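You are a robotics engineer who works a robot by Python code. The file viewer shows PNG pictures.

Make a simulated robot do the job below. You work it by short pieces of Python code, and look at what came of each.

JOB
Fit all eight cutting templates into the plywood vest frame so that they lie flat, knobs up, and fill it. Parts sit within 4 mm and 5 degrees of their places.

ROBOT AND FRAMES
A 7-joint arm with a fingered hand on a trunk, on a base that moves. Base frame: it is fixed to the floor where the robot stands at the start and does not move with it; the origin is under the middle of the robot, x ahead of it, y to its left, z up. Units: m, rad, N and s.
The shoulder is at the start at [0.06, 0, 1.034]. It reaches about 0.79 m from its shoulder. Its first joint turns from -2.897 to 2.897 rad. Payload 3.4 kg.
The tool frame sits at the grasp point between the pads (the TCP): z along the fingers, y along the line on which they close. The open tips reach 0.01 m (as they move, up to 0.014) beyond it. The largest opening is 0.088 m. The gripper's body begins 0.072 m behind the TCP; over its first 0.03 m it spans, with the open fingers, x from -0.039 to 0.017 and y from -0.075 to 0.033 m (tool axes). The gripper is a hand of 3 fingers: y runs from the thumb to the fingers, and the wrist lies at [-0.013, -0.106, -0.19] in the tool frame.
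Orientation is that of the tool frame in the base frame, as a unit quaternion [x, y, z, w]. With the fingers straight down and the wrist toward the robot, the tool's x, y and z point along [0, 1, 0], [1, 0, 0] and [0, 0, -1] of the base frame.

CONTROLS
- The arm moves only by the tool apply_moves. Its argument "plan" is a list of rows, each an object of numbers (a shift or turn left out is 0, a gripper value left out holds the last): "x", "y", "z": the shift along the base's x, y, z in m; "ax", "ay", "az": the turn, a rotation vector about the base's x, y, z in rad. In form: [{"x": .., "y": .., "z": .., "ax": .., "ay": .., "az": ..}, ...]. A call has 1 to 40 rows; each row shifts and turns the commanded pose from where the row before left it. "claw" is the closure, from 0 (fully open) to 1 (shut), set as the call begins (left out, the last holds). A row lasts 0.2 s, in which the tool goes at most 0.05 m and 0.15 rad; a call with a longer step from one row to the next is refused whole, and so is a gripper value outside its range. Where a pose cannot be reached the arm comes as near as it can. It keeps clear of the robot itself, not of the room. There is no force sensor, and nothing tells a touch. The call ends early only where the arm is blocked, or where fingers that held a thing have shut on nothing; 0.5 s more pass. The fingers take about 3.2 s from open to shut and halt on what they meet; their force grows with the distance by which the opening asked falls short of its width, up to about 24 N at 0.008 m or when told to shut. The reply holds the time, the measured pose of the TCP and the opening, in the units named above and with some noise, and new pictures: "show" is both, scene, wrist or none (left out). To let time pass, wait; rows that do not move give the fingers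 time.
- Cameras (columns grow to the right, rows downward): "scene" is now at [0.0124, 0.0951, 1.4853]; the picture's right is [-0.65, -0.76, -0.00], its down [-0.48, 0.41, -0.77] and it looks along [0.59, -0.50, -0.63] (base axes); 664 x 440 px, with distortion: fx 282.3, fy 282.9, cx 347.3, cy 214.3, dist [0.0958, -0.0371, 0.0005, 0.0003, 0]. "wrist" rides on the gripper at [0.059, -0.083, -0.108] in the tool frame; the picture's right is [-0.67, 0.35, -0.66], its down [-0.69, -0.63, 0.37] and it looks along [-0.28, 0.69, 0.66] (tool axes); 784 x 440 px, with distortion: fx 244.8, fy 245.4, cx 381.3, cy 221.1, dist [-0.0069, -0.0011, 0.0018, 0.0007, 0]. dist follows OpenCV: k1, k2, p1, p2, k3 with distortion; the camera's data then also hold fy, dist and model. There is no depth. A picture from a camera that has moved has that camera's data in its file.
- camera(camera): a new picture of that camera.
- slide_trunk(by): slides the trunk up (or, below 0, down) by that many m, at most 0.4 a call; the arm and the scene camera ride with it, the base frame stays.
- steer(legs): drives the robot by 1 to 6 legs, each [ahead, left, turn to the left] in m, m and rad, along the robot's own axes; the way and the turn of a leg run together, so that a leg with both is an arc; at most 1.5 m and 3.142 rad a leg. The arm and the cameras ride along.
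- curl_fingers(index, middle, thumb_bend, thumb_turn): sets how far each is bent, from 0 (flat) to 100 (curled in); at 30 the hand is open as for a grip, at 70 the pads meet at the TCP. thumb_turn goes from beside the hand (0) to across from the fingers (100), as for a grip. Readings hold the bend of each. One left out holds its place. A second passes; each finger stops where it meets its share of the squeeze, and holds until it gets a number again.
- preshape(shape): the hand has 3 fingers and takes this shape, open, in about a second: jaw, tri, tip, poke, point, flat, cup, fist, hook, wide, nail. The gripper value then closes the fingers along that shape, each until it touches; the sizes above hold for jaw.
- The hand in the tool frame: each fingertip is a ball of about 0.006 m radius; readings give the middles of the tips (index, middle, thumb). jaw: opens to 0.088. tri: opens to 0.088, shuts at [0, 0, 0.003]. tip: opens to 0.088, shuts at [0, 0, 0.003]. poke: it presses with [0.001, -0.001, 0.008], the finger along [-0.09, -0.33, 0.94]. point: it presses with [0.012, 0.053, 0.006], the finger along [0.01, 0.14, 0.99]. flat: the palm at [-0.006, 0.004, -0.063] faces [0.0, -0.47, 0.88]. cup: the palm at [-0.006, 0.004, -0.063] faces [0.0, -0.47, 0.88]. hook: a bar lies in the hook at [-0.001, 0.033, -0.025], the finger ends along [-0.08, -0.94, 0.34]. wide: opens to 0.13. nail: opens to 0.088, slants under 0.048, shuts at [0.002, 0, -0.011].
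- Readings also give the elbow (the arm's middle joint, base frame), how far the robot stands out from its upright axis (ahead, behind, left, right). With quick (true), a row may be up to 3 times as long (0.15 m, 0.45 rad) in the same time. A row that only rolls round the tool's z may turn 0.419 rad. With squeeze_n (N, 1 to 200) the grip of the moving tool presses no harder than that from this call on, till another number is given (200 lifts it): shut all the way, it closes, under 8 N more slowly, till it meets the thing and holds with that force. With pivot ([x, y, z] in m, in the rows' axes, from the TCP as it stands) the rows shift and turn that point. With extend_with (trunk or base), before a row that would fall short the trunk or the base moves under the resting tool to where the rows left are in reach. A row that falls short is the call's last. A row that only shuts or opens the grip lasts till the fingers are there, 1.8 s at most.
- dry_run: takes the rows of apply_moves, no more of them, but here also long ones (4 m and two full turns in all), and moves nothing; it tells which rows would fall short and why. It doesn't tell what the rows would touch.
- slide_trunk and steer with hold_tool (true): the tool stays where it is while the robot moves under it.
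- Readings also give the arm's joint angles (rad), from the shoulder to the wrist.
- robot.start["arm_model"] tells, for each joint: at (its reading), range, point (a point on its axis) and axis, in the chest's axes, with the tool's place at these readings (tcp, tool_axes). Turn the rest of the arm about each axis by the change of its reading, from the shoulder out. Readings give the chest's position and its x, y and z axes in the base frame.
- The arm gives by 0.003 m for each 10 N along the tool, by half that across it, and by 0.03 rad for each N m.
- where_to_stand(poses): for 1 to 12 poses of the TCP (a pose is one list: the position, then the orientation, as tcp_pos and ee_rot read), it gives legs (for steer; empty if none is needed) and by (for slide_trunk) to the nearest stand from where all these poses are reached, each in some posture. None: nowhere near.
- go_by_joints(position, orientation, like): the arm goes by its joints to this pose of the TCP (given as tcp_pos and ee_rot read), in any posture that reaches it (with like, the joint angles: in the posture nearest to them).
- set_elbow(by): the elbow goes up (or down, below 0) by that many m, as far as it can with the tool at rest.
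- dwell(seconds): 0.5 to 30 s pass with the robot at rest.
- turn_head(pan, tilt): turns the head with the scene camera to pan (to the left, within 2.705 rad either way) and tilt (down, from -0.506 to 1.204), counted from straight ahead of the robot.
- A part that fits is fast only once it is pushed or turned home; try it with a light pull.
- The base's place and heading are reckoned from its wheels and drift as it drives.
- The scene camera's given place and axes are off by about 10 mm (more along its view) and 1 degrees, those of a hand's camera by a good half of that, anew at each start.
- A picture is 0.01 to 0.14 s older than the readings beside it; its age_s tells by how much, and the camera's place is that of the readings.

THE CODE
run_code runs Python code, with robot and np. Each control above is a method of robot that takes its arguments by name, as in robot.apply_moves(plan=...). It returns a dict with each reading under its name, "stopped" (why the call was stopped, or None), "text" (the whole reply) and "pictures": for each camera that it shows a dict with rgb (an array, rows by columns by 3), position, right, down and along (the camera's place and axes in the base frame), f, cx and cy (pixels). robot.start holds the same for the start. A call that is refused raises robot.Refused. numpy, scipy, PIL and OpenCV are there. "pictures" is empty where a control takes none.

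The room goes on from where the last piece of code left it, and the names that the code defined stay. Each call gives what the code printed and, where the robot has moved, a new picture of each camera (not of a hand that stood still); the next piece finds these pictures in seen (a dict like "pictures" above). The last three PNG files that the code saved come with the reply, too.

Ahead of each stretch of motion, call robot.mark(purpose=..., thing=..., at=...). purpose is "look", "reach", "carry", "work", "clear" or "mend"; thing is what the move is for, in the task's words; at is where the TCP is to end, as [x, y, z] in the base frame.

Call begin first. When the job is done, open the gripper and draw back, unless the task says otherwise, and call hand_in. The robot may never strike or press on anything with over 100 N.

Request:
begin()

```text
The code runs in /workdir/runs/start0.
clock: 0.0
tcp_pos: [0.1357, -0.3428, 1.1164]
ee_rot: [0.707, 0.707, -0.001, 0.002]
grip_width: 0.0875
shape: jaw
bend: [30.0, 30.0, 30.0, 97.0]
fingertips: [[0.0054, 0.0492, 0.0017], [-0.0095, 0.0503, 0.003], [0.0005, -0.0503, 0.0011]]
joint angles: [-0.159, -0.422, -1.473, 1.606, 0.209, 1.419, -1.354]
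elbow: [-0.0365, -0.0486, 1.2712]
trunk travel left (down, up): [-0.507, 0.083]
robot x, y, heading: [-0.0005, -0.0031, 0.0]
stands out: [0.245, 0.245, 0.237, 0.395]
chest position: [-0.0009, 0.0003, 1.0336]
chest axes: [[1.0, 0.0, 0.0011], [0.0, 1.0, 0.0], [-0.0011, 0.0, 1.0]]
head pan, tilt: [-0.705, 0.686]
at 0 s; pictures: scene, wrist
```

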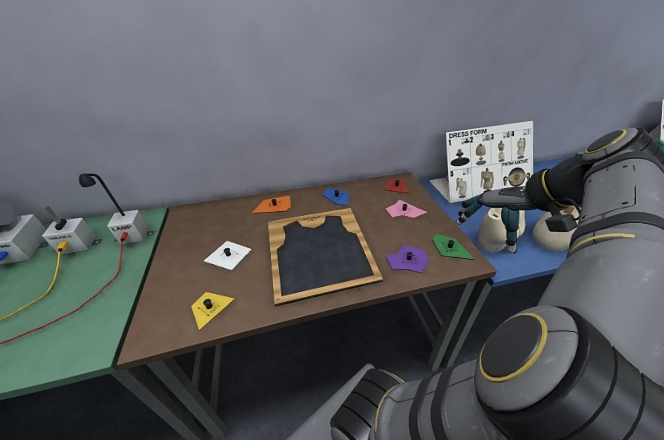

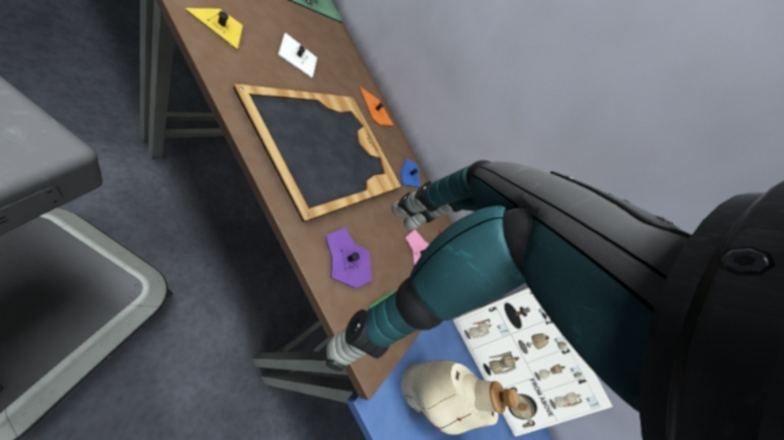

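```python
import cv2, json
from PIL import Image
s=robot.start
for k,v in s.items():
    if k not in('pictures',): print(k, v if k!='text' else '')
for c,p in s['pictures'].items():
    print(c,{k:(v if k!='rgb' else v.shape) for k,v in p.items()})
im=s['pictures']['scene']['rgb']
Image.fromarray(im[150:370,150:520]).resize((1480,880),Image.LANCZOS).save('a.png')
```

```text
stopped None
text 
clock 0.0
tcp_pos [0.1357, -0.3428, 1.1164]
ee_rot [0.707, 0.707, -0.001, 0.002]
grip_width 0.0875
shape jaw
bend [30.0, 30.0, 30.0, 97.0]
fingertips [[0.0054, 0.0492, 0.0017], [-0.0095, 0.0503, 0.003], [0.0005, -0.0503, 0.0011]]
joint angles [-0.159, -0.422, -1.473, 1.606, 0.209, 1.419, -1.354]
elbow [-0.0365, -0.0486, 1.2712]
trunk travel left (down, up) [-0.507, 0.083]
robot x, y, heading [-0.0005, -0.0031, 0.0]
stands out [0.245, 0.245, 0.237, 0.395]
chest position [-0.0009, 0.0003, 1.0336]
chest axes [[1.0, 0.0, 0.0011], [0.0, 1.0, 0.0], [-0.0011, 0.0, 1.0]]
head pan, tilt [-0.705, 0.686]
arm_model {'at': [-0.15917, -0.4222, -1.47323, 1.605, 0.20874, 1.41948, -1.35472], 'range': [[-2.86234, 2.86234], [-1.46608, 2.05949], [-2.56563, 2.56563], [0.03491, 2.56563], [-2.86234, 2.86234], [-2.00713, 2.00713], [-3.00197, 3.00197]], 'point': [[0.061, 0.0, -0.1532], [0.0611, 0.0, 0.0003], [0.0296, -0.0051, 0.0716], [-0.0356, -0.0501, 0.2393], [-0.0233, -0.1495, 0.2714], [0.0314, -0.3535, 0.2732], [0.0735, -0.3536, 0.2172]], 'axis': [[-0.0011, 0.0, -1.0], [-0.1585, 0.9874, 0.0002], [-0.4036, -0.065, 0.9126], [0.8814, 0.24, 0.4069], [0.2591, -0.9658, 0.0084], [0.7804, 0.2145, 0.5873], [0.6016, -0.0017, -0.7988]], 'slides': [False, False, False, False, False, False, False], 'tcp': [0.1373, -0.3411, 0.0833], 'tool_axes': [[0.001, 1.0, -0.0014], [1.0, -0.001, -0.0002], [-0.0003, -0.0014, -1.0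]]}
scene {'position': array([0.0124, 0.0951, 1.4853]), 'right': array([-6.476e-01, -7.620e-01, -7.000e-04]), 'down': array([-0.4822,  0.4105, -0.7739]), 'along': array([ 0.59  , -0.5009, -0.6333]), 'f': 282.3, 'cx': 347.3, 'cy': 214.3, 'fy': 282.9, 'dist': array([ 0.0958, -0.0371,  0.0005,  0.0003,  0.    ]), 'model': 'radial', 'age_s': 0.031, 'rgb': (440, 664, 3)}
wrist {'position': array([ 0.0506, -0.2813,  1.2233]), 'right': array([ 0.3462, -0.6703,  0.6564]), 'down': array([-0.6298, -0.6846, -0.3669]), 'along': array([ 0.6953, -0.2864, -0.6592]), 'f': 244.8, 'cx': 381.3, 'cy': 221.1, 'fy': 245.4, 'dist': array([-0.0069, -0.0011,  0.0018,  0.0007,  0.    ]), 'model': 'radial', 'age_s': 0.032, 'rgb': (440, 784, 3)}
at 0 s; pictures: a.png
```

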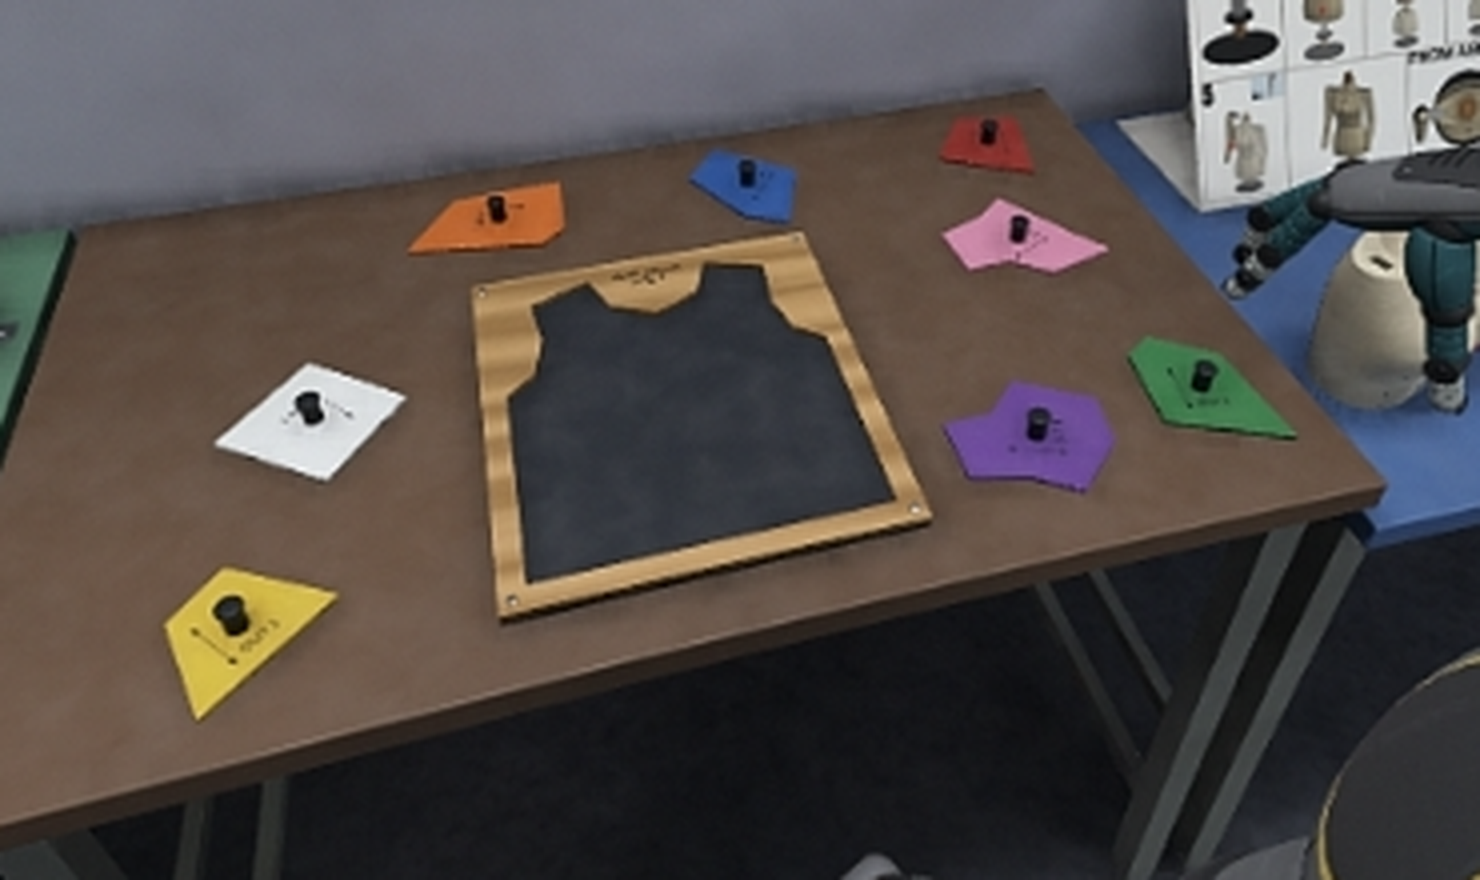

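```python
from scipy.spatial.transform import Rotation as Rot
from scipy.optimize import least_squares
def Kd(p): return np.array([[p['f'],0,p['cx']],[0,p['fy'],p['cy']],[0,0,1.]]),np.array(p['dist'],float)
def Rc(p):
    R=np.array([p['right'],p['down'],p['along']],float).T
    u,_,vt=np.linalg.svd(R); return u@vt
def rays(p,uv):
    K,d=Kd(p); uv=np.array(uv,float).reshape(-1,1,2)
    n=cv2.undistortPointsIter(uv,K,d,None,None,(cv2.TERM_CRITERIA_COUNT|cv2.TERM_CRITERIA_EPS,50,1e-9)).reshape(-1,2)
    v=np.c_[n,np.ones(len(n))]@Rc(p).T
    return v/np.linalg.norm(v,axis=1)[:,None]
def onz(p,uv,z):
    v=rays(p,uv); o=np.array(p['position']); t=(z-o[2])/v[:,2]; return o+v*t[:,None]
def proj(p,X):
    X=np.array(X,float).reshape(-1,3); c=(X-p['position'])@Rc(p)
    x=c[:,0]/c[:,2]; y=c[:,1]/c[:,2]; k1,k2,p1,p2,k3=p['dist']; r=x*x+y*y
    f=1+k1*r+k2*r*r+k3*r**3
    xd=x*f+2*p1*x*y+p2*(r+2*x*x); yd=y*f+p1*(r+2*y*y)+2*p2*x*y
    return np.c_[p['f']*xd+p['cx'],p['fy']*yd+p['cy']]
def tri(ps,uvs):
    A=np.zeros((3,3));b=np.zeros(3);L=[]
    for p,uv in zip(ps,uvs):
        v=rays(p,[uv])[0];M=np.eye(3)-np.outer(v,v);A+=M;b+=M@p['position'];L.append((M,p['position']))
    X=np.linalg.solve(A,b); return X,[np.linalg.norm(M@(X-o)) for M,o in L]
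def shot(cam,n=6):
    ps=[robot.camera(camera=cam)['pictures'][cam] for _ in range(n)]
    p=dict(ps[-1]); p['rgb']=np.mean([q['rgb'].astype(np.float32) for q in ps],0)
    for k in('position','right','down','along'): p[k]=np.mean([q[k] for q in ps],0)
    p['sd']=np.std([q['position'] for q in ps],0); p['nsd']=np.std([q['rgb'].astype(float) for q in ps],0).mean()
    return p
def save(im,name,scale=1):
    im=np.clip(im,0,255).astype(np.uint8); I=Image.fromarray(im)
    if scale!=1: I=I.resize((int(I.width*scale),int(I.height*scale)),Image.BICUBIC)
    I.save(name)
S0=shot('scene',8);W0=shot('wrist',8)
print(S0['sd'],S0['nsd'],W0['sd'],W0['nsd'])
save(W0['rgb'][0:320,170:470],'b.png',4)
save(S0['rgb'][150:370,150:520],'a.png',4)
```

```text
[1.73472348e-18 1.38777878e-17 2.22044605e-16] 0.6908603567950349 [6.93889390e-18 5.55111512e-17 0.00000000e+00] 4.304021892972456
at 0 s; pictures: b.png, a.png
```

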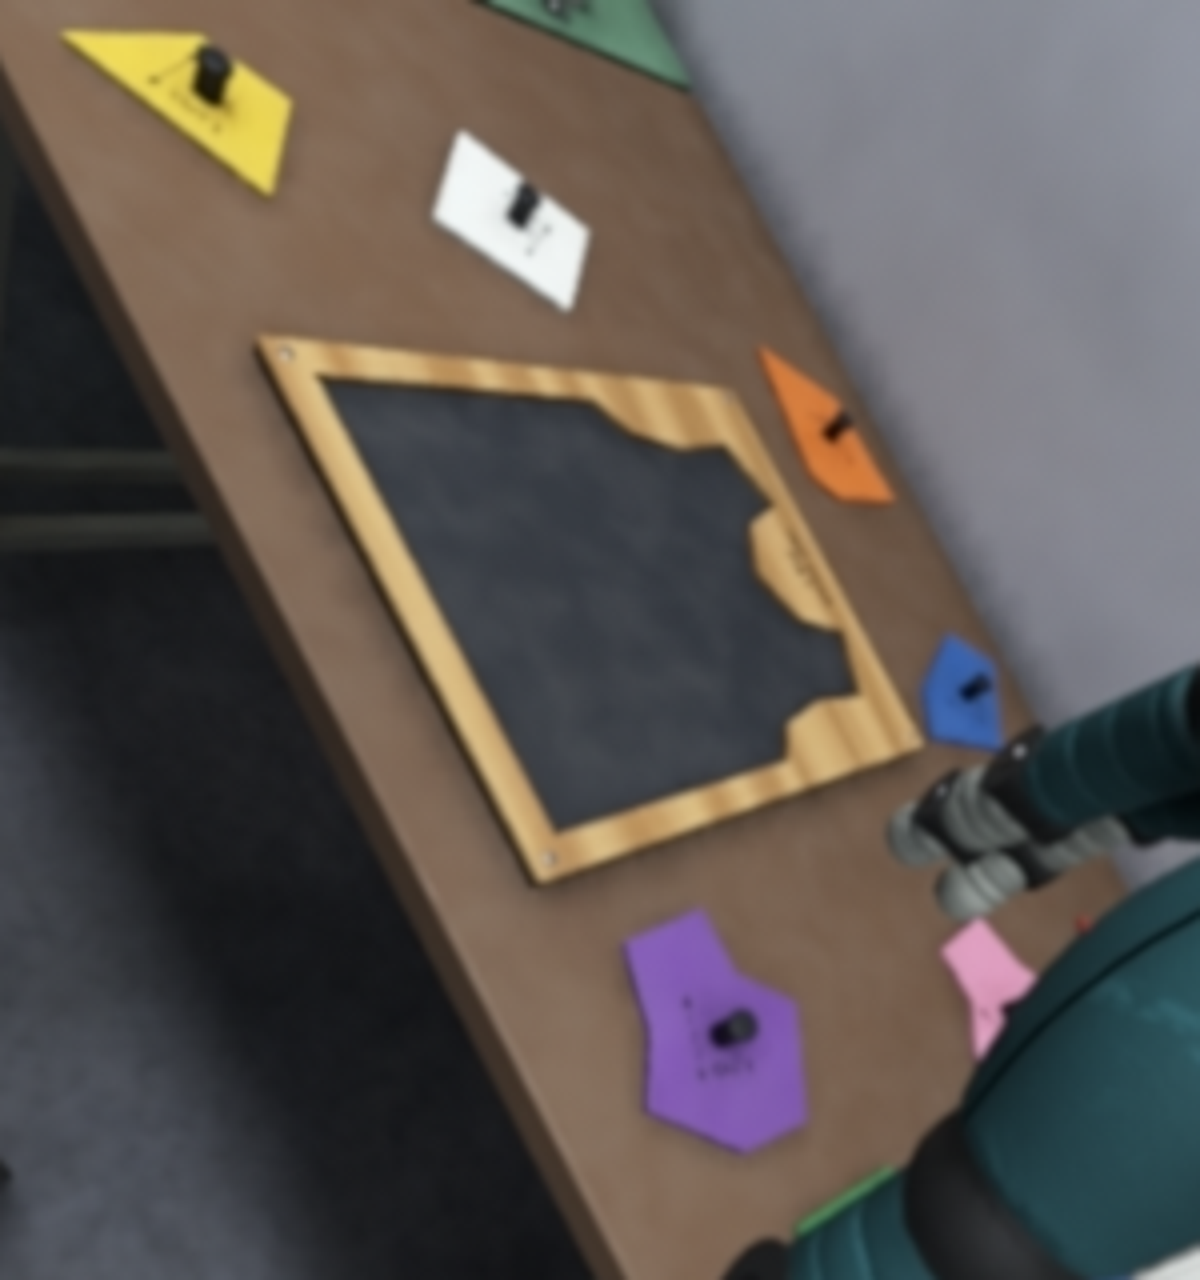

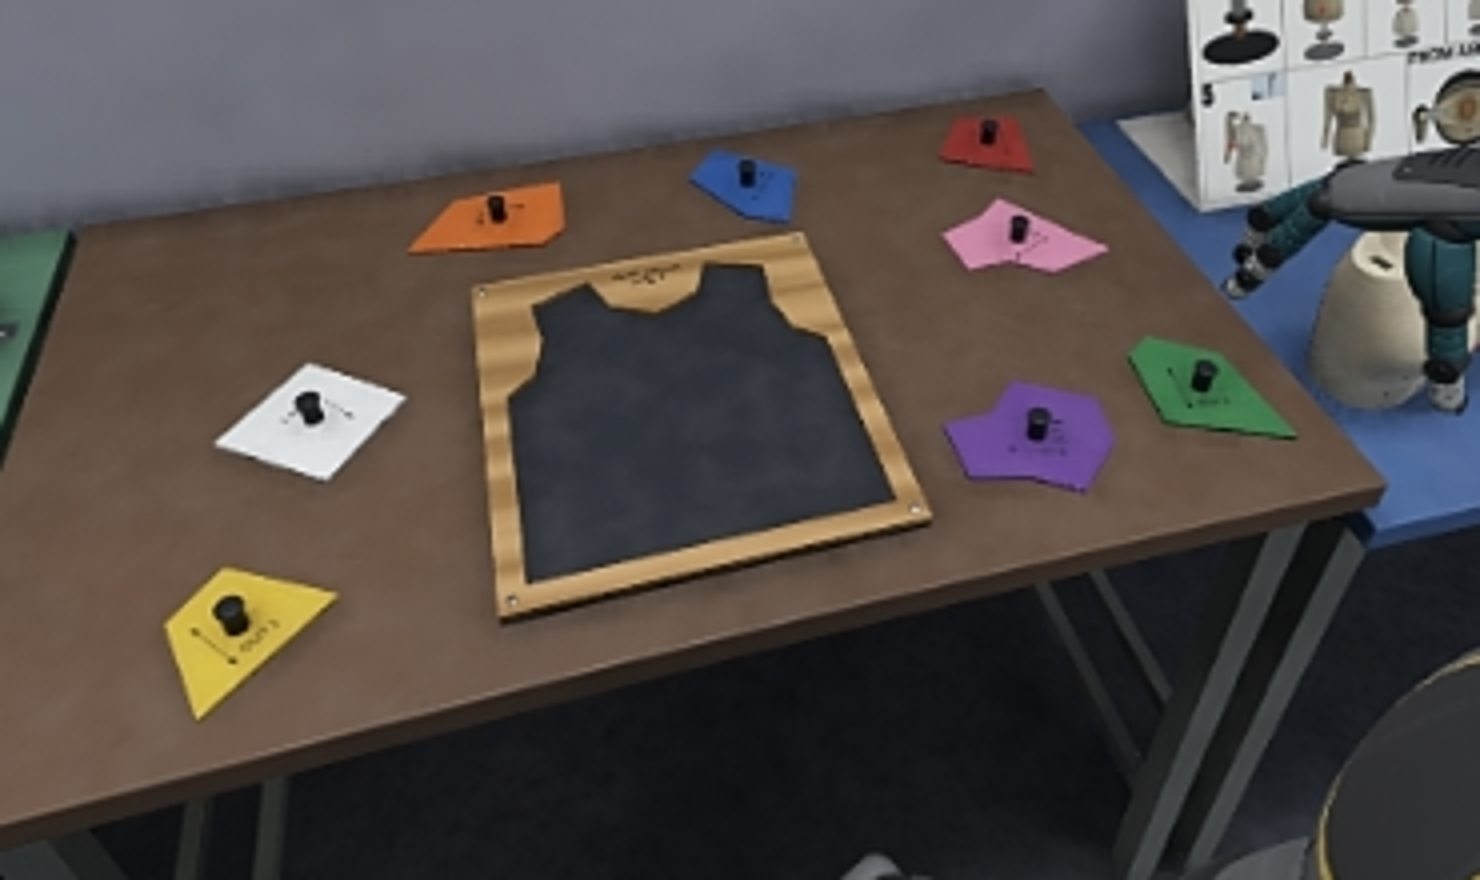

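```python
sa=lambda x,y:((x+.5)/4-.5+150,(y+.5)/4-.5+150)
wb=lambda x,y:((x+.5)/4-.5+170,(y+.5)/4-.5)
M=[((513,600),(287,353)),((914,509),(549,858)),((803,232),(924,745)),((472,286),(733,390)),((198,719),(60,34)),((339,594),(272,197)),((215,444),(461,129)),((407,397),(571,312)),((326,480),(432,215)),((408,253),(759,343)),((945,424),(702,908)),((1085,490),(647,1110))]
for a,b in M:
    X,e=tri([S0,W0],[sa(*a),wb(*b)]);print(X.round(4),np.round(e,4))
def ortho(p,z,x0,x1,y0,y1,res=0.001,interp=cv2.INTER_CUBIC):
    xs=np.arange(x1,x0,-res);ys=np.arange(y1,y0,-res)
    XX,YY=np.meshgrid(xs,ys,indexing='ij')
    P=np.c_[XX.ravel(),YY.ravel(),np.full(XX.size,z)]
    uv=proj(p,P); c=(P-p['position'])@Rc(p); bad=(c[:,2]<0.01)|((c[:,0]**2+c[:,1]**2)/np.maximum(c[:,2],1e-6)**2>(3.6 if p['rgb'].shape[1]>700 else 2.2)); uv[bad]=-10
    uv=uv.reshape(*XX.shape,2).astype(np.float32)
    return cv2.remap(p['rgb'].astype(np.float32),uv[...,0],uv[...,1],interp)
```

```text
[ 0.4688 -0.051   0.8186] [0.0084 0.0084]
[ 0.3519 -0.3137  0.813 ] [0.0062 0.0062]
[ 0.6498 -0.4607  0.8198] [0.005 0.005]
[ 0.775  -0.1815  0.8226] [0.0075 0.0075]
[0.5236 0.132  0.8117] [0.0106 0.0106]
[0.5547 0.0332 0.8108] [0.0092 0.0092]
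[0.7382 0.0499 0.8168] [0.009 0.009]
[ 0.6964 -0.0813  0.8121] [0.0079 0.0079]
[0.652  0.0017 0.8138] [0.0097 0.0097]
[ 0.8592 -0.1614  0.8199] [0.0066 0.0066]
[ 0.3976 -0.3937  0.81  ] [0.0053 0.0053]
[ 0.2864 -0.4297  0.8054] [0.0059 0.0059]
at 0 s; pictures: none, as the robot has not moved
```

```python
save(ortho(S0,0.815,0.1,1.1,-0.9,0.35,0.001),'a.png')
for a in [(1383,487),(1045,90),(78,228),(0,828)]: print(onz(S0,[sa(*a)],0.81).round(3))
print(onz(S0,[(117,364)],0.81))
for n,a in dict(yellow=(236,627),white=(313,416),orange=(498,215),blue=(747,180),red=(988,137),pink=(1018,236),green=(1201,386),purple=(1036,433)).items(): print(n,onz(S0,[sa(*a)],0.815).round(3))
```

```text
[[ 0.154 -0.601  0.81 ]]
[[ 0.685 -0.858  0.81 ]]
[[1.115 0.046 0.81 ]]
[[0.545 0.233 0.81 ]]
[[0.57429684 0.28995217 0.81      ]]
yellow [[0.583 0.09  0.815]]
white [[ 0.732 -0.021  0.815]]
orange [[ 0.874 -0.261  0.815]]
blue [[ 0.763 -0.483  0.815]]
red [[ 0.656 -0.73   0.815]]
pink [[ 0.522 -0.623  0.815]]
green [[ 0.296 -0.584  0.815]]
purple [[ 0.348 -0.442  0.815]]
at 0 s; pictures: a.png
```

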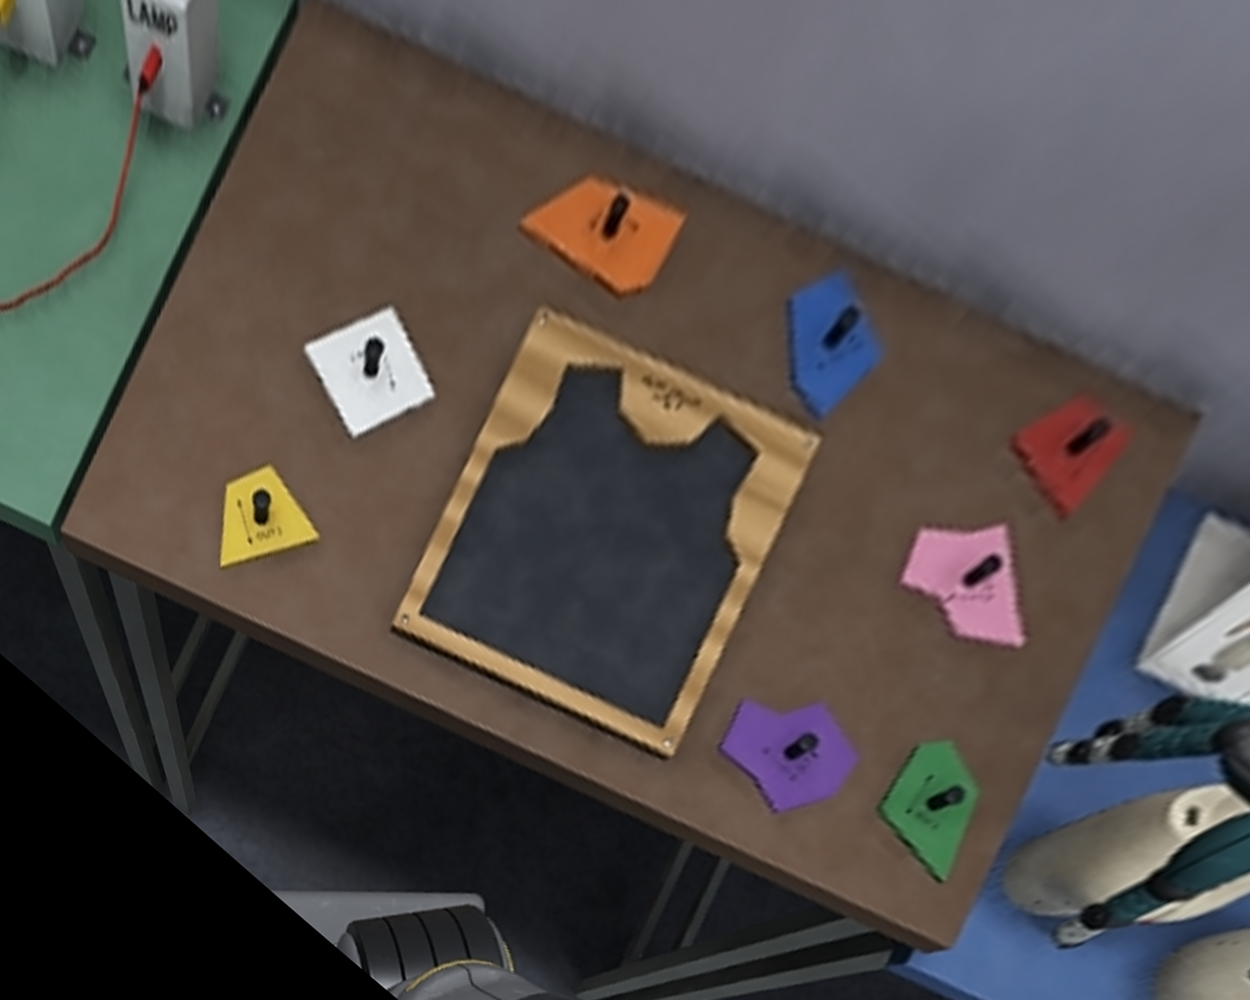

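```python
save(W0['rgb'][0:440,0:420],'b.png',2.5)
save(np.clip(S0['rgb'][280:440,80:520]*1.8,0,255),'a.png',3)
print(tri([S0,W0],[(369,364),(97,155)]))
for z in (0.75,0.8,0.85): print(z,onz(S0,[(369,364),(288,438)],z).round(3),onz(W0,[(97,155),(0,75),(0,208)],z).round(3))
for z in (0.1,0.2,0.3): print(z,onz(W0,[(165,290),(60,208),(15,439)],z).round(3))
```

```text
(array([ 0.17490441, -0.1046512 ,  0.88513515]), [np.float64(0.007023953022368183), np.float64(0.0070239530223681745)])
0.75 [[ 0.22  -0.151  0.75 ]
 [ 0.227  0.073  0.75 ]] [[ 0.214 -0.035  0.75 ]
 [ 0.218  0.107  0.75 ]
 [ 0.1   -0.049  0.75 ]]
0.8 [[ 0.206 -0.134  0.8  ]
 [ 0.212  0.074  0.8  ]] [[ 0.197 -0.061  0.8  ]
 [ 0.2    0.066  0.8  ]
 [ 0.095 -0.074  0.8  ]]
0.85 [[ 0.192 -0.118  0.85 ]
 [ 0.198  0.076  0.85 ]] [[ 0.18  -0.087  0.85 ]
 [ 0.183  0.025  0.85 ]
 [ 0.09  -0.098  0.85 ]]
0.1 [[ 0.226 -0.183  0.1  ]
 [ 0.249  0.2    0.1  ]
 [-0.181 -0.21   0.1  ]]
0.2 [[ 0.21  -0.192  0.2  ]
 [ 0.232  0.157  0.2  ]
 [-0.161 -0.216  0.2  ]]
0.3 [[ 0.194 -0.2    0.3  ]
 [ 0.214  0.114  0.3  ]
 [-0.14  -0.223  0.3  ]]
at 0 s; pictures: b.png, a.png
```

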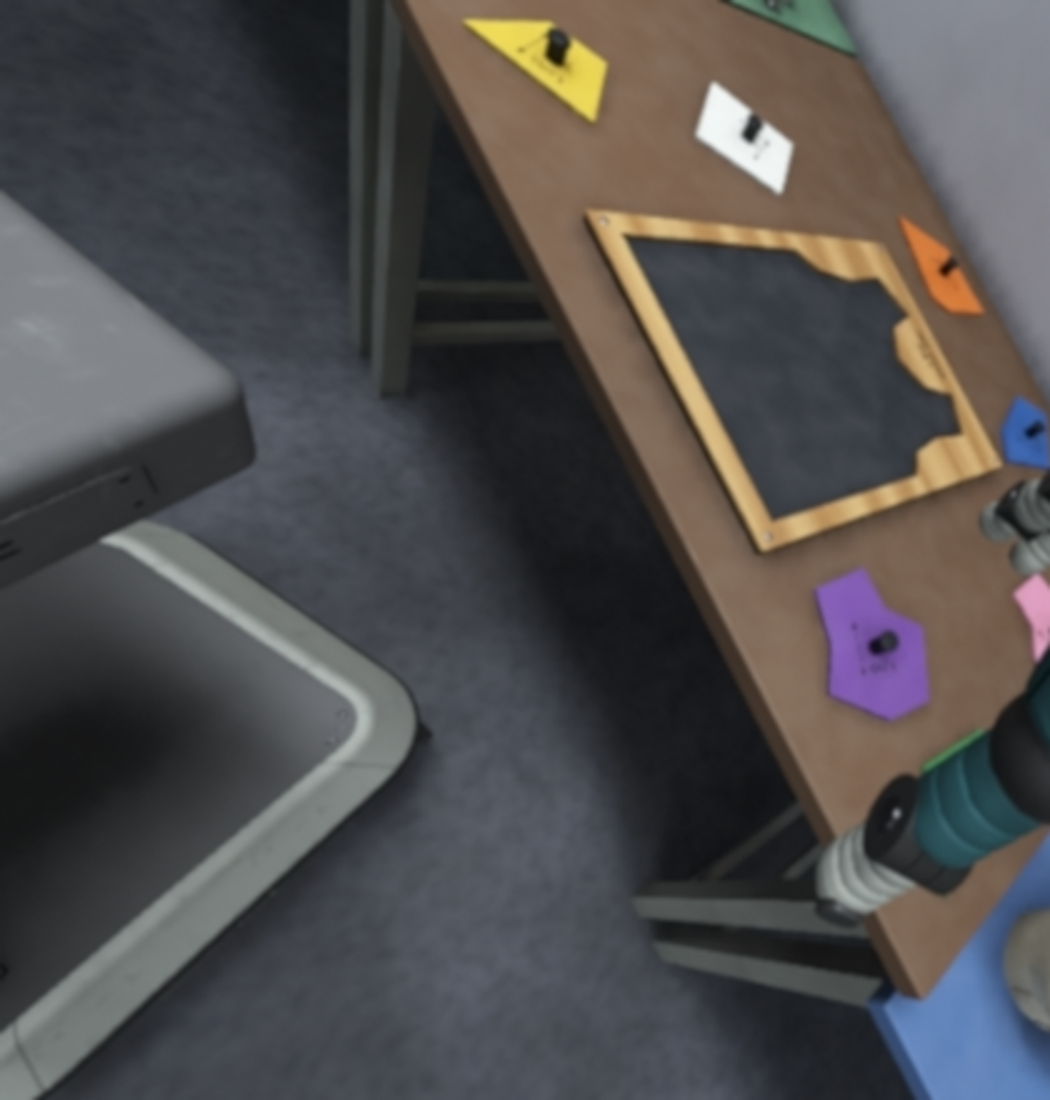

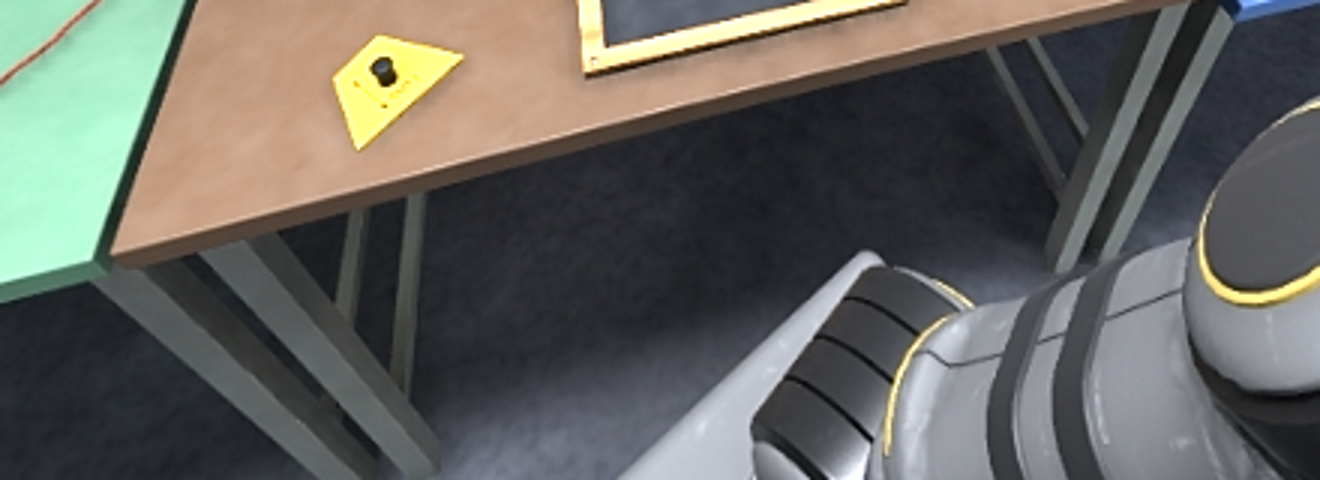

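```python
import itertools, time
px2=lambda L:np.array([(1.1-y*0.001,0.35-x*0.001) for x,y in L])
P0=dict(
yellow=[(226,485),(271,465),(320,539),(220,567)],
white=[(304,349),(392,307),(436,397),(353,437)],
orange=[(518,226),(594,175),(687,214),(650,286),(620,295)],
blue=[(787,300),(845,270),(885,355),(822,417),(792,385)],
red=[(1013,440),(1087,393),(1133,434),(1066,517)],
pink=[(920,528),(962,533),(1006,524),(1026,647),(957,636),(940,600),(901,580)],
green=[(919,742),(948,741),(981,795),(944,881),(879,807)],
purple=[(744,699),(781,714),(822,703),(859,759),(838,795),(777,811),(756,779),(720,747)])
F0=px2([(421,612),(497,449),(530,440),(555,405),(568,365),(621,368),(619,412),(645,443),(690,443),(720,417),(757,456),(733,495),(727,535),(738,565),(664,727)])
def area(P): return 0.5*np.sum(P[:,0]*np.roll(P[:,1],-1)-P[:,1]*np.roll(P[:,0],-1))
def ccw(P): return P if area(P)>0 else P[::-1].copy()
def cen(P):
    c=P[:,0]*np.roll(P[:,1],-1)-P[:,1]*np.roll(P[:,0],-1)
    return ((P+np.roll(P,-1,0))*c[:,None]).sum(0)/(3*c.sum())
P0={k:ccw(px2(v)) for k,v in P0.items()};F0=ccw(F0)
def desc(P):
    e=np.roll(P,-1,0)-P;L=np.linalg.norm(e,axis=1);a=np.arctan2(e[:,1],e[:,0]);ang=180-np.degrees((a-np.roll(a,1)+np.pi)%(2*np.pi)-np.pi)
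    return ' '.join(f'<{x:.0f}> {l*1000:.1f}' for x,l in zip(ang,L))
for k,v in P0.items(): print(k,round(area(v)*1e4,1),desc(v))
print(sum(area(v) for v in P0.values())*1e4,area(F0)*1e4,desc(F0))
try:
    import shapely; print(shapely.__version__)
except Exception as e: print(e)
try:
    import matplotlib; print('mpl')
except Exception as e: print(e)
import os; print(os.cpu_count())
```

```text
yellow 61.7 <70> 103.8 <72> 88.8 <100> 49.2 <118> 82.2
white 95.2 <93> 92.1 <90> 100.2 <91> 97.5 <86> 100.7
orange 112.1 <129> 31.3 <134> 81.0 <86> 100.8 <123> 91.5 <68> 123.1
blue 90.3 <140> 43.9 <89> 88.4 <109> 93.9 <88> 65.3 <114> 85.1
red 73.8 <73> 106.7 <93> 61.6 <106> 87.7 <88> 93.5
pink 100.1 <97> 43.8 <218> 39.8 <124> 69.9 <72> 124.6 <88> 44.9 <198> 42.3 <103> 55.4
green 80.4 <107> 98.5 <65> 93.6 <125> 63.3 <119> 29.0 <124> 76.3
purple 98.8 <105> 48.2 <195> 38.3 <109> 63.1 <135> 41.7 <116> 67.1 <108> 42.4 <217> 39.9 <94> 53.7
712.2599999999996 696.4549999999995 <89> 178.1 <135> 32.0 <209> 40.4 <203> 45.8 <105> 53.8 <93> 39.7 <221> 45.0 <230> 40.5 <223> 44.0 <91> 53.1 <105> 42.1 <198> 43.0 <219> 34.2 <130> 179.8 <90> 268.8
No module named 'shapely'
No module named 'matplotlib'
2
at 0 s; pictures: none, as the robot has not moved
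```

```python
def R2(a): return np.array([[np.cos(a),-np.sin(a)],[np.sin(a),np.cos(a)]])
def solve_puzzle(P0,F0,res=0.002,beam=150):
    o=F0.min(0)-0.08; N=int((np.ptp(F0,axis=0).max()+0.16)/res)
    def ras(P):
        m=np.zeros((N,N),np.uint8); cv2.fillPoly(m,[np.round((P-o)/res*16).astype(np.int32)],1,shift=4); return m
    k3=np.ones((3,3),np.uint8)
    out=1-ras(F0)
    def edges(P): return [(P[i],P[(i+1)%len(P)]) for i in range(len(P))]
    samp={}
    for k,P in P0.items():
        ins=[];outs=[]
        for a,b in edges(P):
            L=np.linalg.norm(b-a);d=(b-a)/L;n=np.array([d[1],-d[0]])
            for t in np.arange(0.002,L,0.004): outs.append(a+d*t+n*0.004)
            for t in np.arange(0.008,L-0.007,0.004): ins.append(a+d*t-n*0.006)
        c=cen(P); ins+= [c]+[(c+v)/2 for v in P]
        samp[k]=(np.array(ins),np.array(outs))
    def look(m,Q):
        ij=np.clip(np.round((Q-o)/res).astype(int),0,N-1); return m[ij[:,1],ij[:,0]]
    states=[(0,{},out)]
    for lev in range(8):
        new={}
        for sc,pl,m in states:
            E=edges(F0)+[(b,a) for k,(th,t) in pl.items() for a,b in edges(P0[k]@R2(th).T+t)]
            for k,P in P0.items():
                if k in pl: continue
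                for a,b in edges(P):
                    for c,d in E:
                        th=np.arctan2(*(d-c)[::-1])-np.arctan2(*(b-a)[::-1]);R=R2(th)
                        for t in (c-R@a,d-R@b):
                            if look(m,samp[k][0]@R.T+t).sum()>2: continue
                            con=look(m,samp[k][1]@R.T+t)
                            if con.mean()<0.35: continue
                            s2=sc+con.sum()-(1-con).sum()*1.0
                            p2=dict(pl);p2[k]=(th,t)
                            key=tuple(sorted((kk,int(round((v[0]%(2*np.pi))/0.4)),*np.round((R2(v[0])@cen(P0[kk])+v[1])/0.02).astype(int)) for kk,v in p2.items()))
                            if key not in new or new[key][0]<s2: new[key]=(s2,p2,m,k)
        L=sorted(new.values(),key=lambda s:-s[0])[:beam]
        states=[(s,p,m|ras(P0[k]@R2(p[k][0]).T+p[k][1])) for s,p,m,k in L]
        print(lev,len(new),[round(s[0]) for s in states[:6]])
        if not states: break
        last=states
    return last
t0=time.time();sol=solve_puzzle(P0,F0,beam=40);print(time.time()-t0)
COL=dict(yellow=(230,200,30),white=(240,240,240),orange=(240,120,30),blue=(40,90,200),red=(200,40,40),pink=(240,150,190),green=(50,150,60),purple=(130,60,180))
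ims=[]
for sc,pl,m in sol[:6]:
    im=np.zeros((450,450,3),np.uint8);f=lambda P:np.round(np.c_[(-0.03-P[:,1]),(0.78-P[:,0])]*1000).astype(np.int32)
    for k,(th,t) in pl.items(): cv2.fillPoly(im,[f(P0[k]@R2(th).T+t)],COL[k])
    cv2.polylines(im,[f(F0)],True,(0,255,255));ims.append(im)
    print(sc,{k:round(np.degrees((v[0]+np.pi)%(2*np.pi)-np.pi)) for k,v in sorted(pl.items())})
while len(ims)<6: ims.append(ims[0]*0)
save(np.vstack([np.hstack(ims[:3]),np.hstack(ims[3:])]),'a.png')
```

```text
0 37 [13, 9, 9, 7, 3, 3]
1 739 [56, 22, 20, 20, 20, 16]
2 971 [69, 67, 65, 65, 61, 59]
3 883 [112, 112, 108, 102, 101, 95]
4 806 [116, 116, 115, 114, 114, 114]
5 514 [163, 161, 161, 161, 160, 156]
6 150 [202, 200, 200, 200, 200, 178]
7 4 [263, 263, 263, 241]
7.043144464492798
263.0 {'blue': -142, 'green': 7, 'orange': 101, 'pink': -115, 'purple': -71, 'red': -166, 'white': 138, 'yellow': -41}
263.0 {'blue': -142, 'green': 7, 'orange': 100, 'pink': -115, 'purple': -71, 'red': -166, 'white': 138, 'yellow': -41}
263.0 {'blue': -141, 'green': 7, 'orange': 101, 'pink': -115, 'purple': -71, 'red': -166, 'white': 139, 'yellow': -39}
241.0 {'blue': -140, 'green': 7, 'orange': 101, 'pink': -115, 'purple': -71, 'red': -166, 'white': 139, 'yellow': -39}
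at 0 s; pictures: a.png
```

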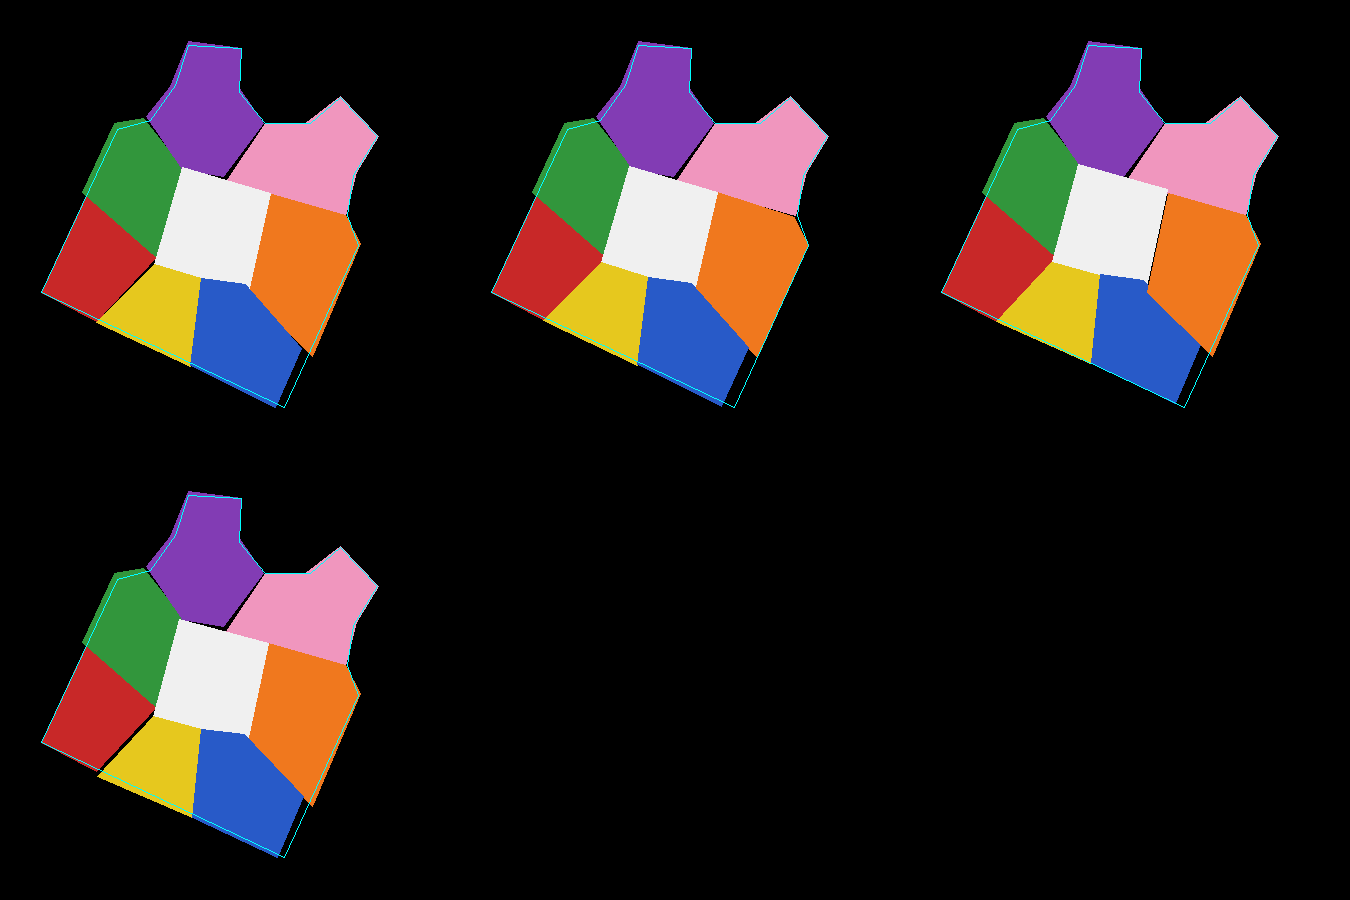

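```python
PL0=sol[0][1]
am=robot.start['arm_model']
AQ=np.array(am['at']);AP=np.array(am['point']);AA=np.array(am['axis']);AA/=np.linalg.norm(AA,axis=1)[:,None];AR=np.array(am['range'])
AT=np.array(am['tcp']);ATR=np.array(am['tool_axes']).T
def rod(a,t):
    K=np.array([[0,-a[2],a[1]],[a[2],0,-a[0]],[-a[1],a[0],0]]);return np.eye(3)+np.sin(t)*K+(1-np.cos(t))*K@K
def fk(q,full=False):
    R=np.eye(3);t=np.zeros(3);pts=[];axs=[]
    for i in range(7):
        pts.append(R@AP[i]+t);axs.append(R@AA[i])
        Ri=rod(AA[i],q[i]-AQ[i]);t=R@(AP[i]-Ri@AP[i])+t;R=R@Ri
    if full: return R@AT+t,R@ATR,np.array(pts),np.array(axs)
    return R@AT+t,R@ATR
for q4 in (0.035,0.1,0.2,0.3,0.4,0.5,0.6,0.8,2.0,2.3,2.565):
    q=AQ.copy();q[3]=q4;_,_,pts,_=fk(q,True);print(q4,round(np.linalg.norm(pts[5]-pts[1]),4),end='; ')
nn=np.array([0.905,-0.426]);tt=np.array([0.426,0.905])
print()
for X in (onz(S0,[(429,367),(436,371)],0),onz(W0,[(254,361),(150,157),(163,157)],0)):
    print([(round(x[:2]@nn,3),round(x[:2]@tt,3)) for x in X])
X=onz(W0,[(160,0),(367,398)],0.81);print([(round(x[:2]@nn,3),round(x[:2]@tt,3)) for x in X])
for k,(th,t) in PL0.items():
    c=cen(P0[k]);d=R2(th)@c+t;print(k,round(c@nn-.395,3),round(c@tt,3),'->',round(d@nn-.395,3),round(d@tt,3))
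def Rtool(psi):
    y=np.array([np.cos(psi),np.sin(psi),0]);z=np.array([0,0,-1.]);return np.c_[np.cross(y,z),y,z]
r=robot.dry_run(plan=[dict(x=0.70-0.1357,y=0.3428,z=0.83-1.1164)]);print(r['text'])
r=robot.dry_run(plan=[dict(x=0.735-0.1357,y=0.3428,z=0.83-1.1164)]);print(r['text'])
r=robot.dry_run(plan=[dict(x=0.76-0.1357,y=0.3428,z=0.83-1.1164)]);print(r)
```

```text
0.035 0.5722; 0.1 0.5738; 0.2 0.5751; 0.3 0.5749; 0.4 0.5734; 0.5 0.5704; 0.6 0.566; 0.8 0.553; 2.0 0.3686; 2.3 0.2993; 2.565 0.2331; 
[(np.float64(0.476), np.float64(-0.461)), (np.float64(0.452), np.float64(-0.485))]
[(np.float64(0.448), np.float64(-0.465)), (np.float64(0.426), np.float64(0.499)), (np.float64(0.469), np.float64(0.495))]
[(np.float64(0.369), np.float64(0.338)), (np.float64(0.387), np.float64(-0.48))]
red 0.502 -0.377 -> 0.126 0.107
green 0.122 -0.401 -> 0.217 0.105
purple 0.107 -0.251 -> 0.312 0.072
pink 0.338 -0.34 -> 0.312 -0.042
orange 0.5 0.135 -> 0.212 -0.081
white 0.273 0.291 -> 0.207 0.014
yellow 0.093 0.328 -> 0.109 0.028
blue 0.495 -0.111 -> 0.118 -0.059
every row is in reach
fingertips at the last pose, as now bent (base frame): [[0.749, 0.007, 0.828], [0.75, -0.007, 0.828], [0.65, 0.002, 0.829]]
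every row is in reach
fingertips at the last pose, as now bent (base frame): [[0.784, 0.007, 0.828], [0.785, -0.007, 0.828], [0.685, 0.002, 0.829]]
{'stopped': None, 'text': 'would fall short: row 1 (row 1: the arm is stretched; short by 0.024 m and 0.0 rad; no clear posture reaches the last pose from here; it does with the base 0.1 m ahead and 0.0 to the left; it does with the tool turned by [0.0, -0.524, 0.0] rad about the base axes; with extend_with the robot looks for a place from which the rows are in reach)\nfingertips at the last pose, as now bent (base frame): [[0.809, 0.007, 0.828], [0.81, -0.007, 0.828], [0.71, 0.002, 0.829]]', 'would fall short': 'row 1 (row 1: the arm is stretched; short by 0.024 m and 0.0 rad; no clear posture reaches the last pose from here; it does with the base 0.1 m ahead and 0.0 to the left; it does with the tool turned by [0.0, -0.524, 0.0] rad about the base axes; with extend_with the robot looks for a place from which the rows are in reach)', 'fingertips at the last pose, as now bent (base frame)': [[0.809, 0.007, 0.828], [0.81, -0.007, 0.828], [0.71, 0.002, 0.829]], 'pictures': {}}
at 0 s; pictures: scene, wrist
```

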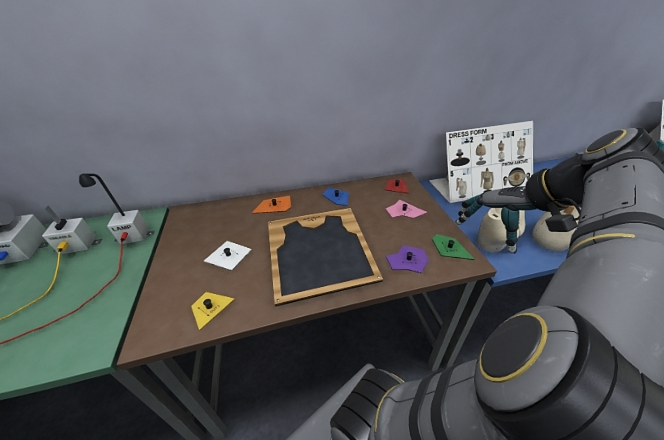

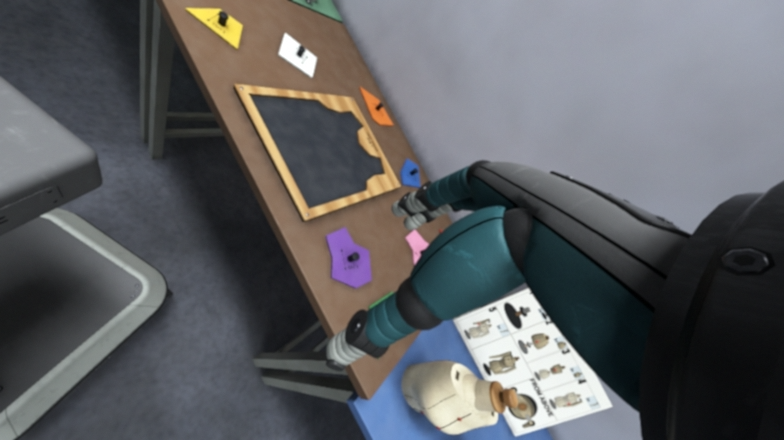

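```python
th=-0.44;goal=0.15*nn-0.12*tt
V=np.array([[np.sin(th)/th,-(1-np.cos(th))/th],[(1-np.cos(th))/th,np.sin(th)/th]])
al=np.linalg.solve(V,goal);print(goal,al)
e=goal+R2(th)@np.array([0.1357,-0.3428])
robot.mark(purpose='reach',thing='cutting templates on the table',at=[float(e[0]),float(e[1]),1.116])
r=robot.steer(legs=[[float(al[0]),float(al[1]),th]]);print(r['text'])
def shot(cam,n=6):
    rs=[robot.camera(camera=cam) for _ in range(n)];ps=[r['pictures'][cam] for r in rs]
    p=dict(ps[-1]); p['rgb']=np.mean([q['rgb'].astype(np.float32) for q in ps],0)
    for k in('position','right','down','along'): p[k]=np.mean([q[k] for q in ps],0)
    p['sd']=np.std([q['position'] for q in ps],0); p['cam']=cam; p['reply']={k:v for k,v in rs[-1].items() if k!='pictures'}
    return p
S1a=shot('scene',3)
robot.mark(purpose='look',thing='vest frame and templates',at=r['tcp_pos'])
r=robot.turn_head(pan=-0.08,tilt=1.0);print(r['text'])
S1=shot('scene',4);W1=shot('wrist',8);print(S1['reply'],W1['sd'])
save(S1['rgb'],'a.png',2.4)
```

```text
[ 0.08463 -0.1725 ] [ 0.12121021 -0.15108938]
clock: 1.8
tcp_pos: [0.0654, -0.541, 1.1161]
ee_rot: [0.842, 0.539, 0.0, 0.002]
grip_width: 0.0877
shape: jaw
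bend: [30.0, 30.0, 30.0, 97.0]
fingertips: [[0.0054, 0.0492, 0.0017], [-0.0095, 0.0503, 0.003], [0.0005, -0.0503, 0.0011]]
joint angles: [-0.157, -0.422, -1.471, 1.606, 0.209, 1.419, -1.354]
elbow: [0.0289, -0.2044, 1.2745]
trunk travel left (down, up): [-0.507, 0.083]
robot x, y, heading: [0.0859, -0.1738, -0.436]
stands out: [0.279, 0.272, 0.277, 0.395]
chest position: [0.0837, -0.1733, 1.032]
chest axes: [[0.9079, -0.4191, 0.0014], [0.4191, 0.9079, -0.0003], [-0.0011, 0.0008, 1.0]]
head pan, tilt: [-0.705, 0.686]
clock: 3.2
tcp_pos: [0.0659, -0.5413, 1.116]
ee_rot: [0.842, 0.539, 0.0, 0.002]
grip_width: 0.0877
shape: jaw
bend: [30.0, 30.0, 30.0, 97.0]
fingertips: [[0.0054, 0.0492, 0.0017], [-0.0095, 0.0503, 0.003], [0.0005, -0.0503, 0.0011]]
joint angles: [-0.157, -0.422, -1.471, 1.607, 0.209, 1.419, -1.354]
elbow: [0.0289, -0.2044, 1.2745]
trunk travel left (down, up): [-0.507, 0.083]
robot x, y, heading: [0.0859, -0.1736, -0.435]
stands out: [0.279, 0.272, 0.277, 0.395]
chest position: [0.0839, -0.1735, 1.032]
chest axes: [[0.9082, -0.4185, 0.0011], [0.4185, 0.9082, 0.0], [-0.001, 0.0005, 1.0]]
head pan, tilt: [-0.08, 0.998]
{'stopped': None, 'text': 'taken', 'taken': ''} [0.00000000e+00 1.11022302e-16 0.00000000e+00]
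at 3 s; pictures: scene, wrist, a.png
```

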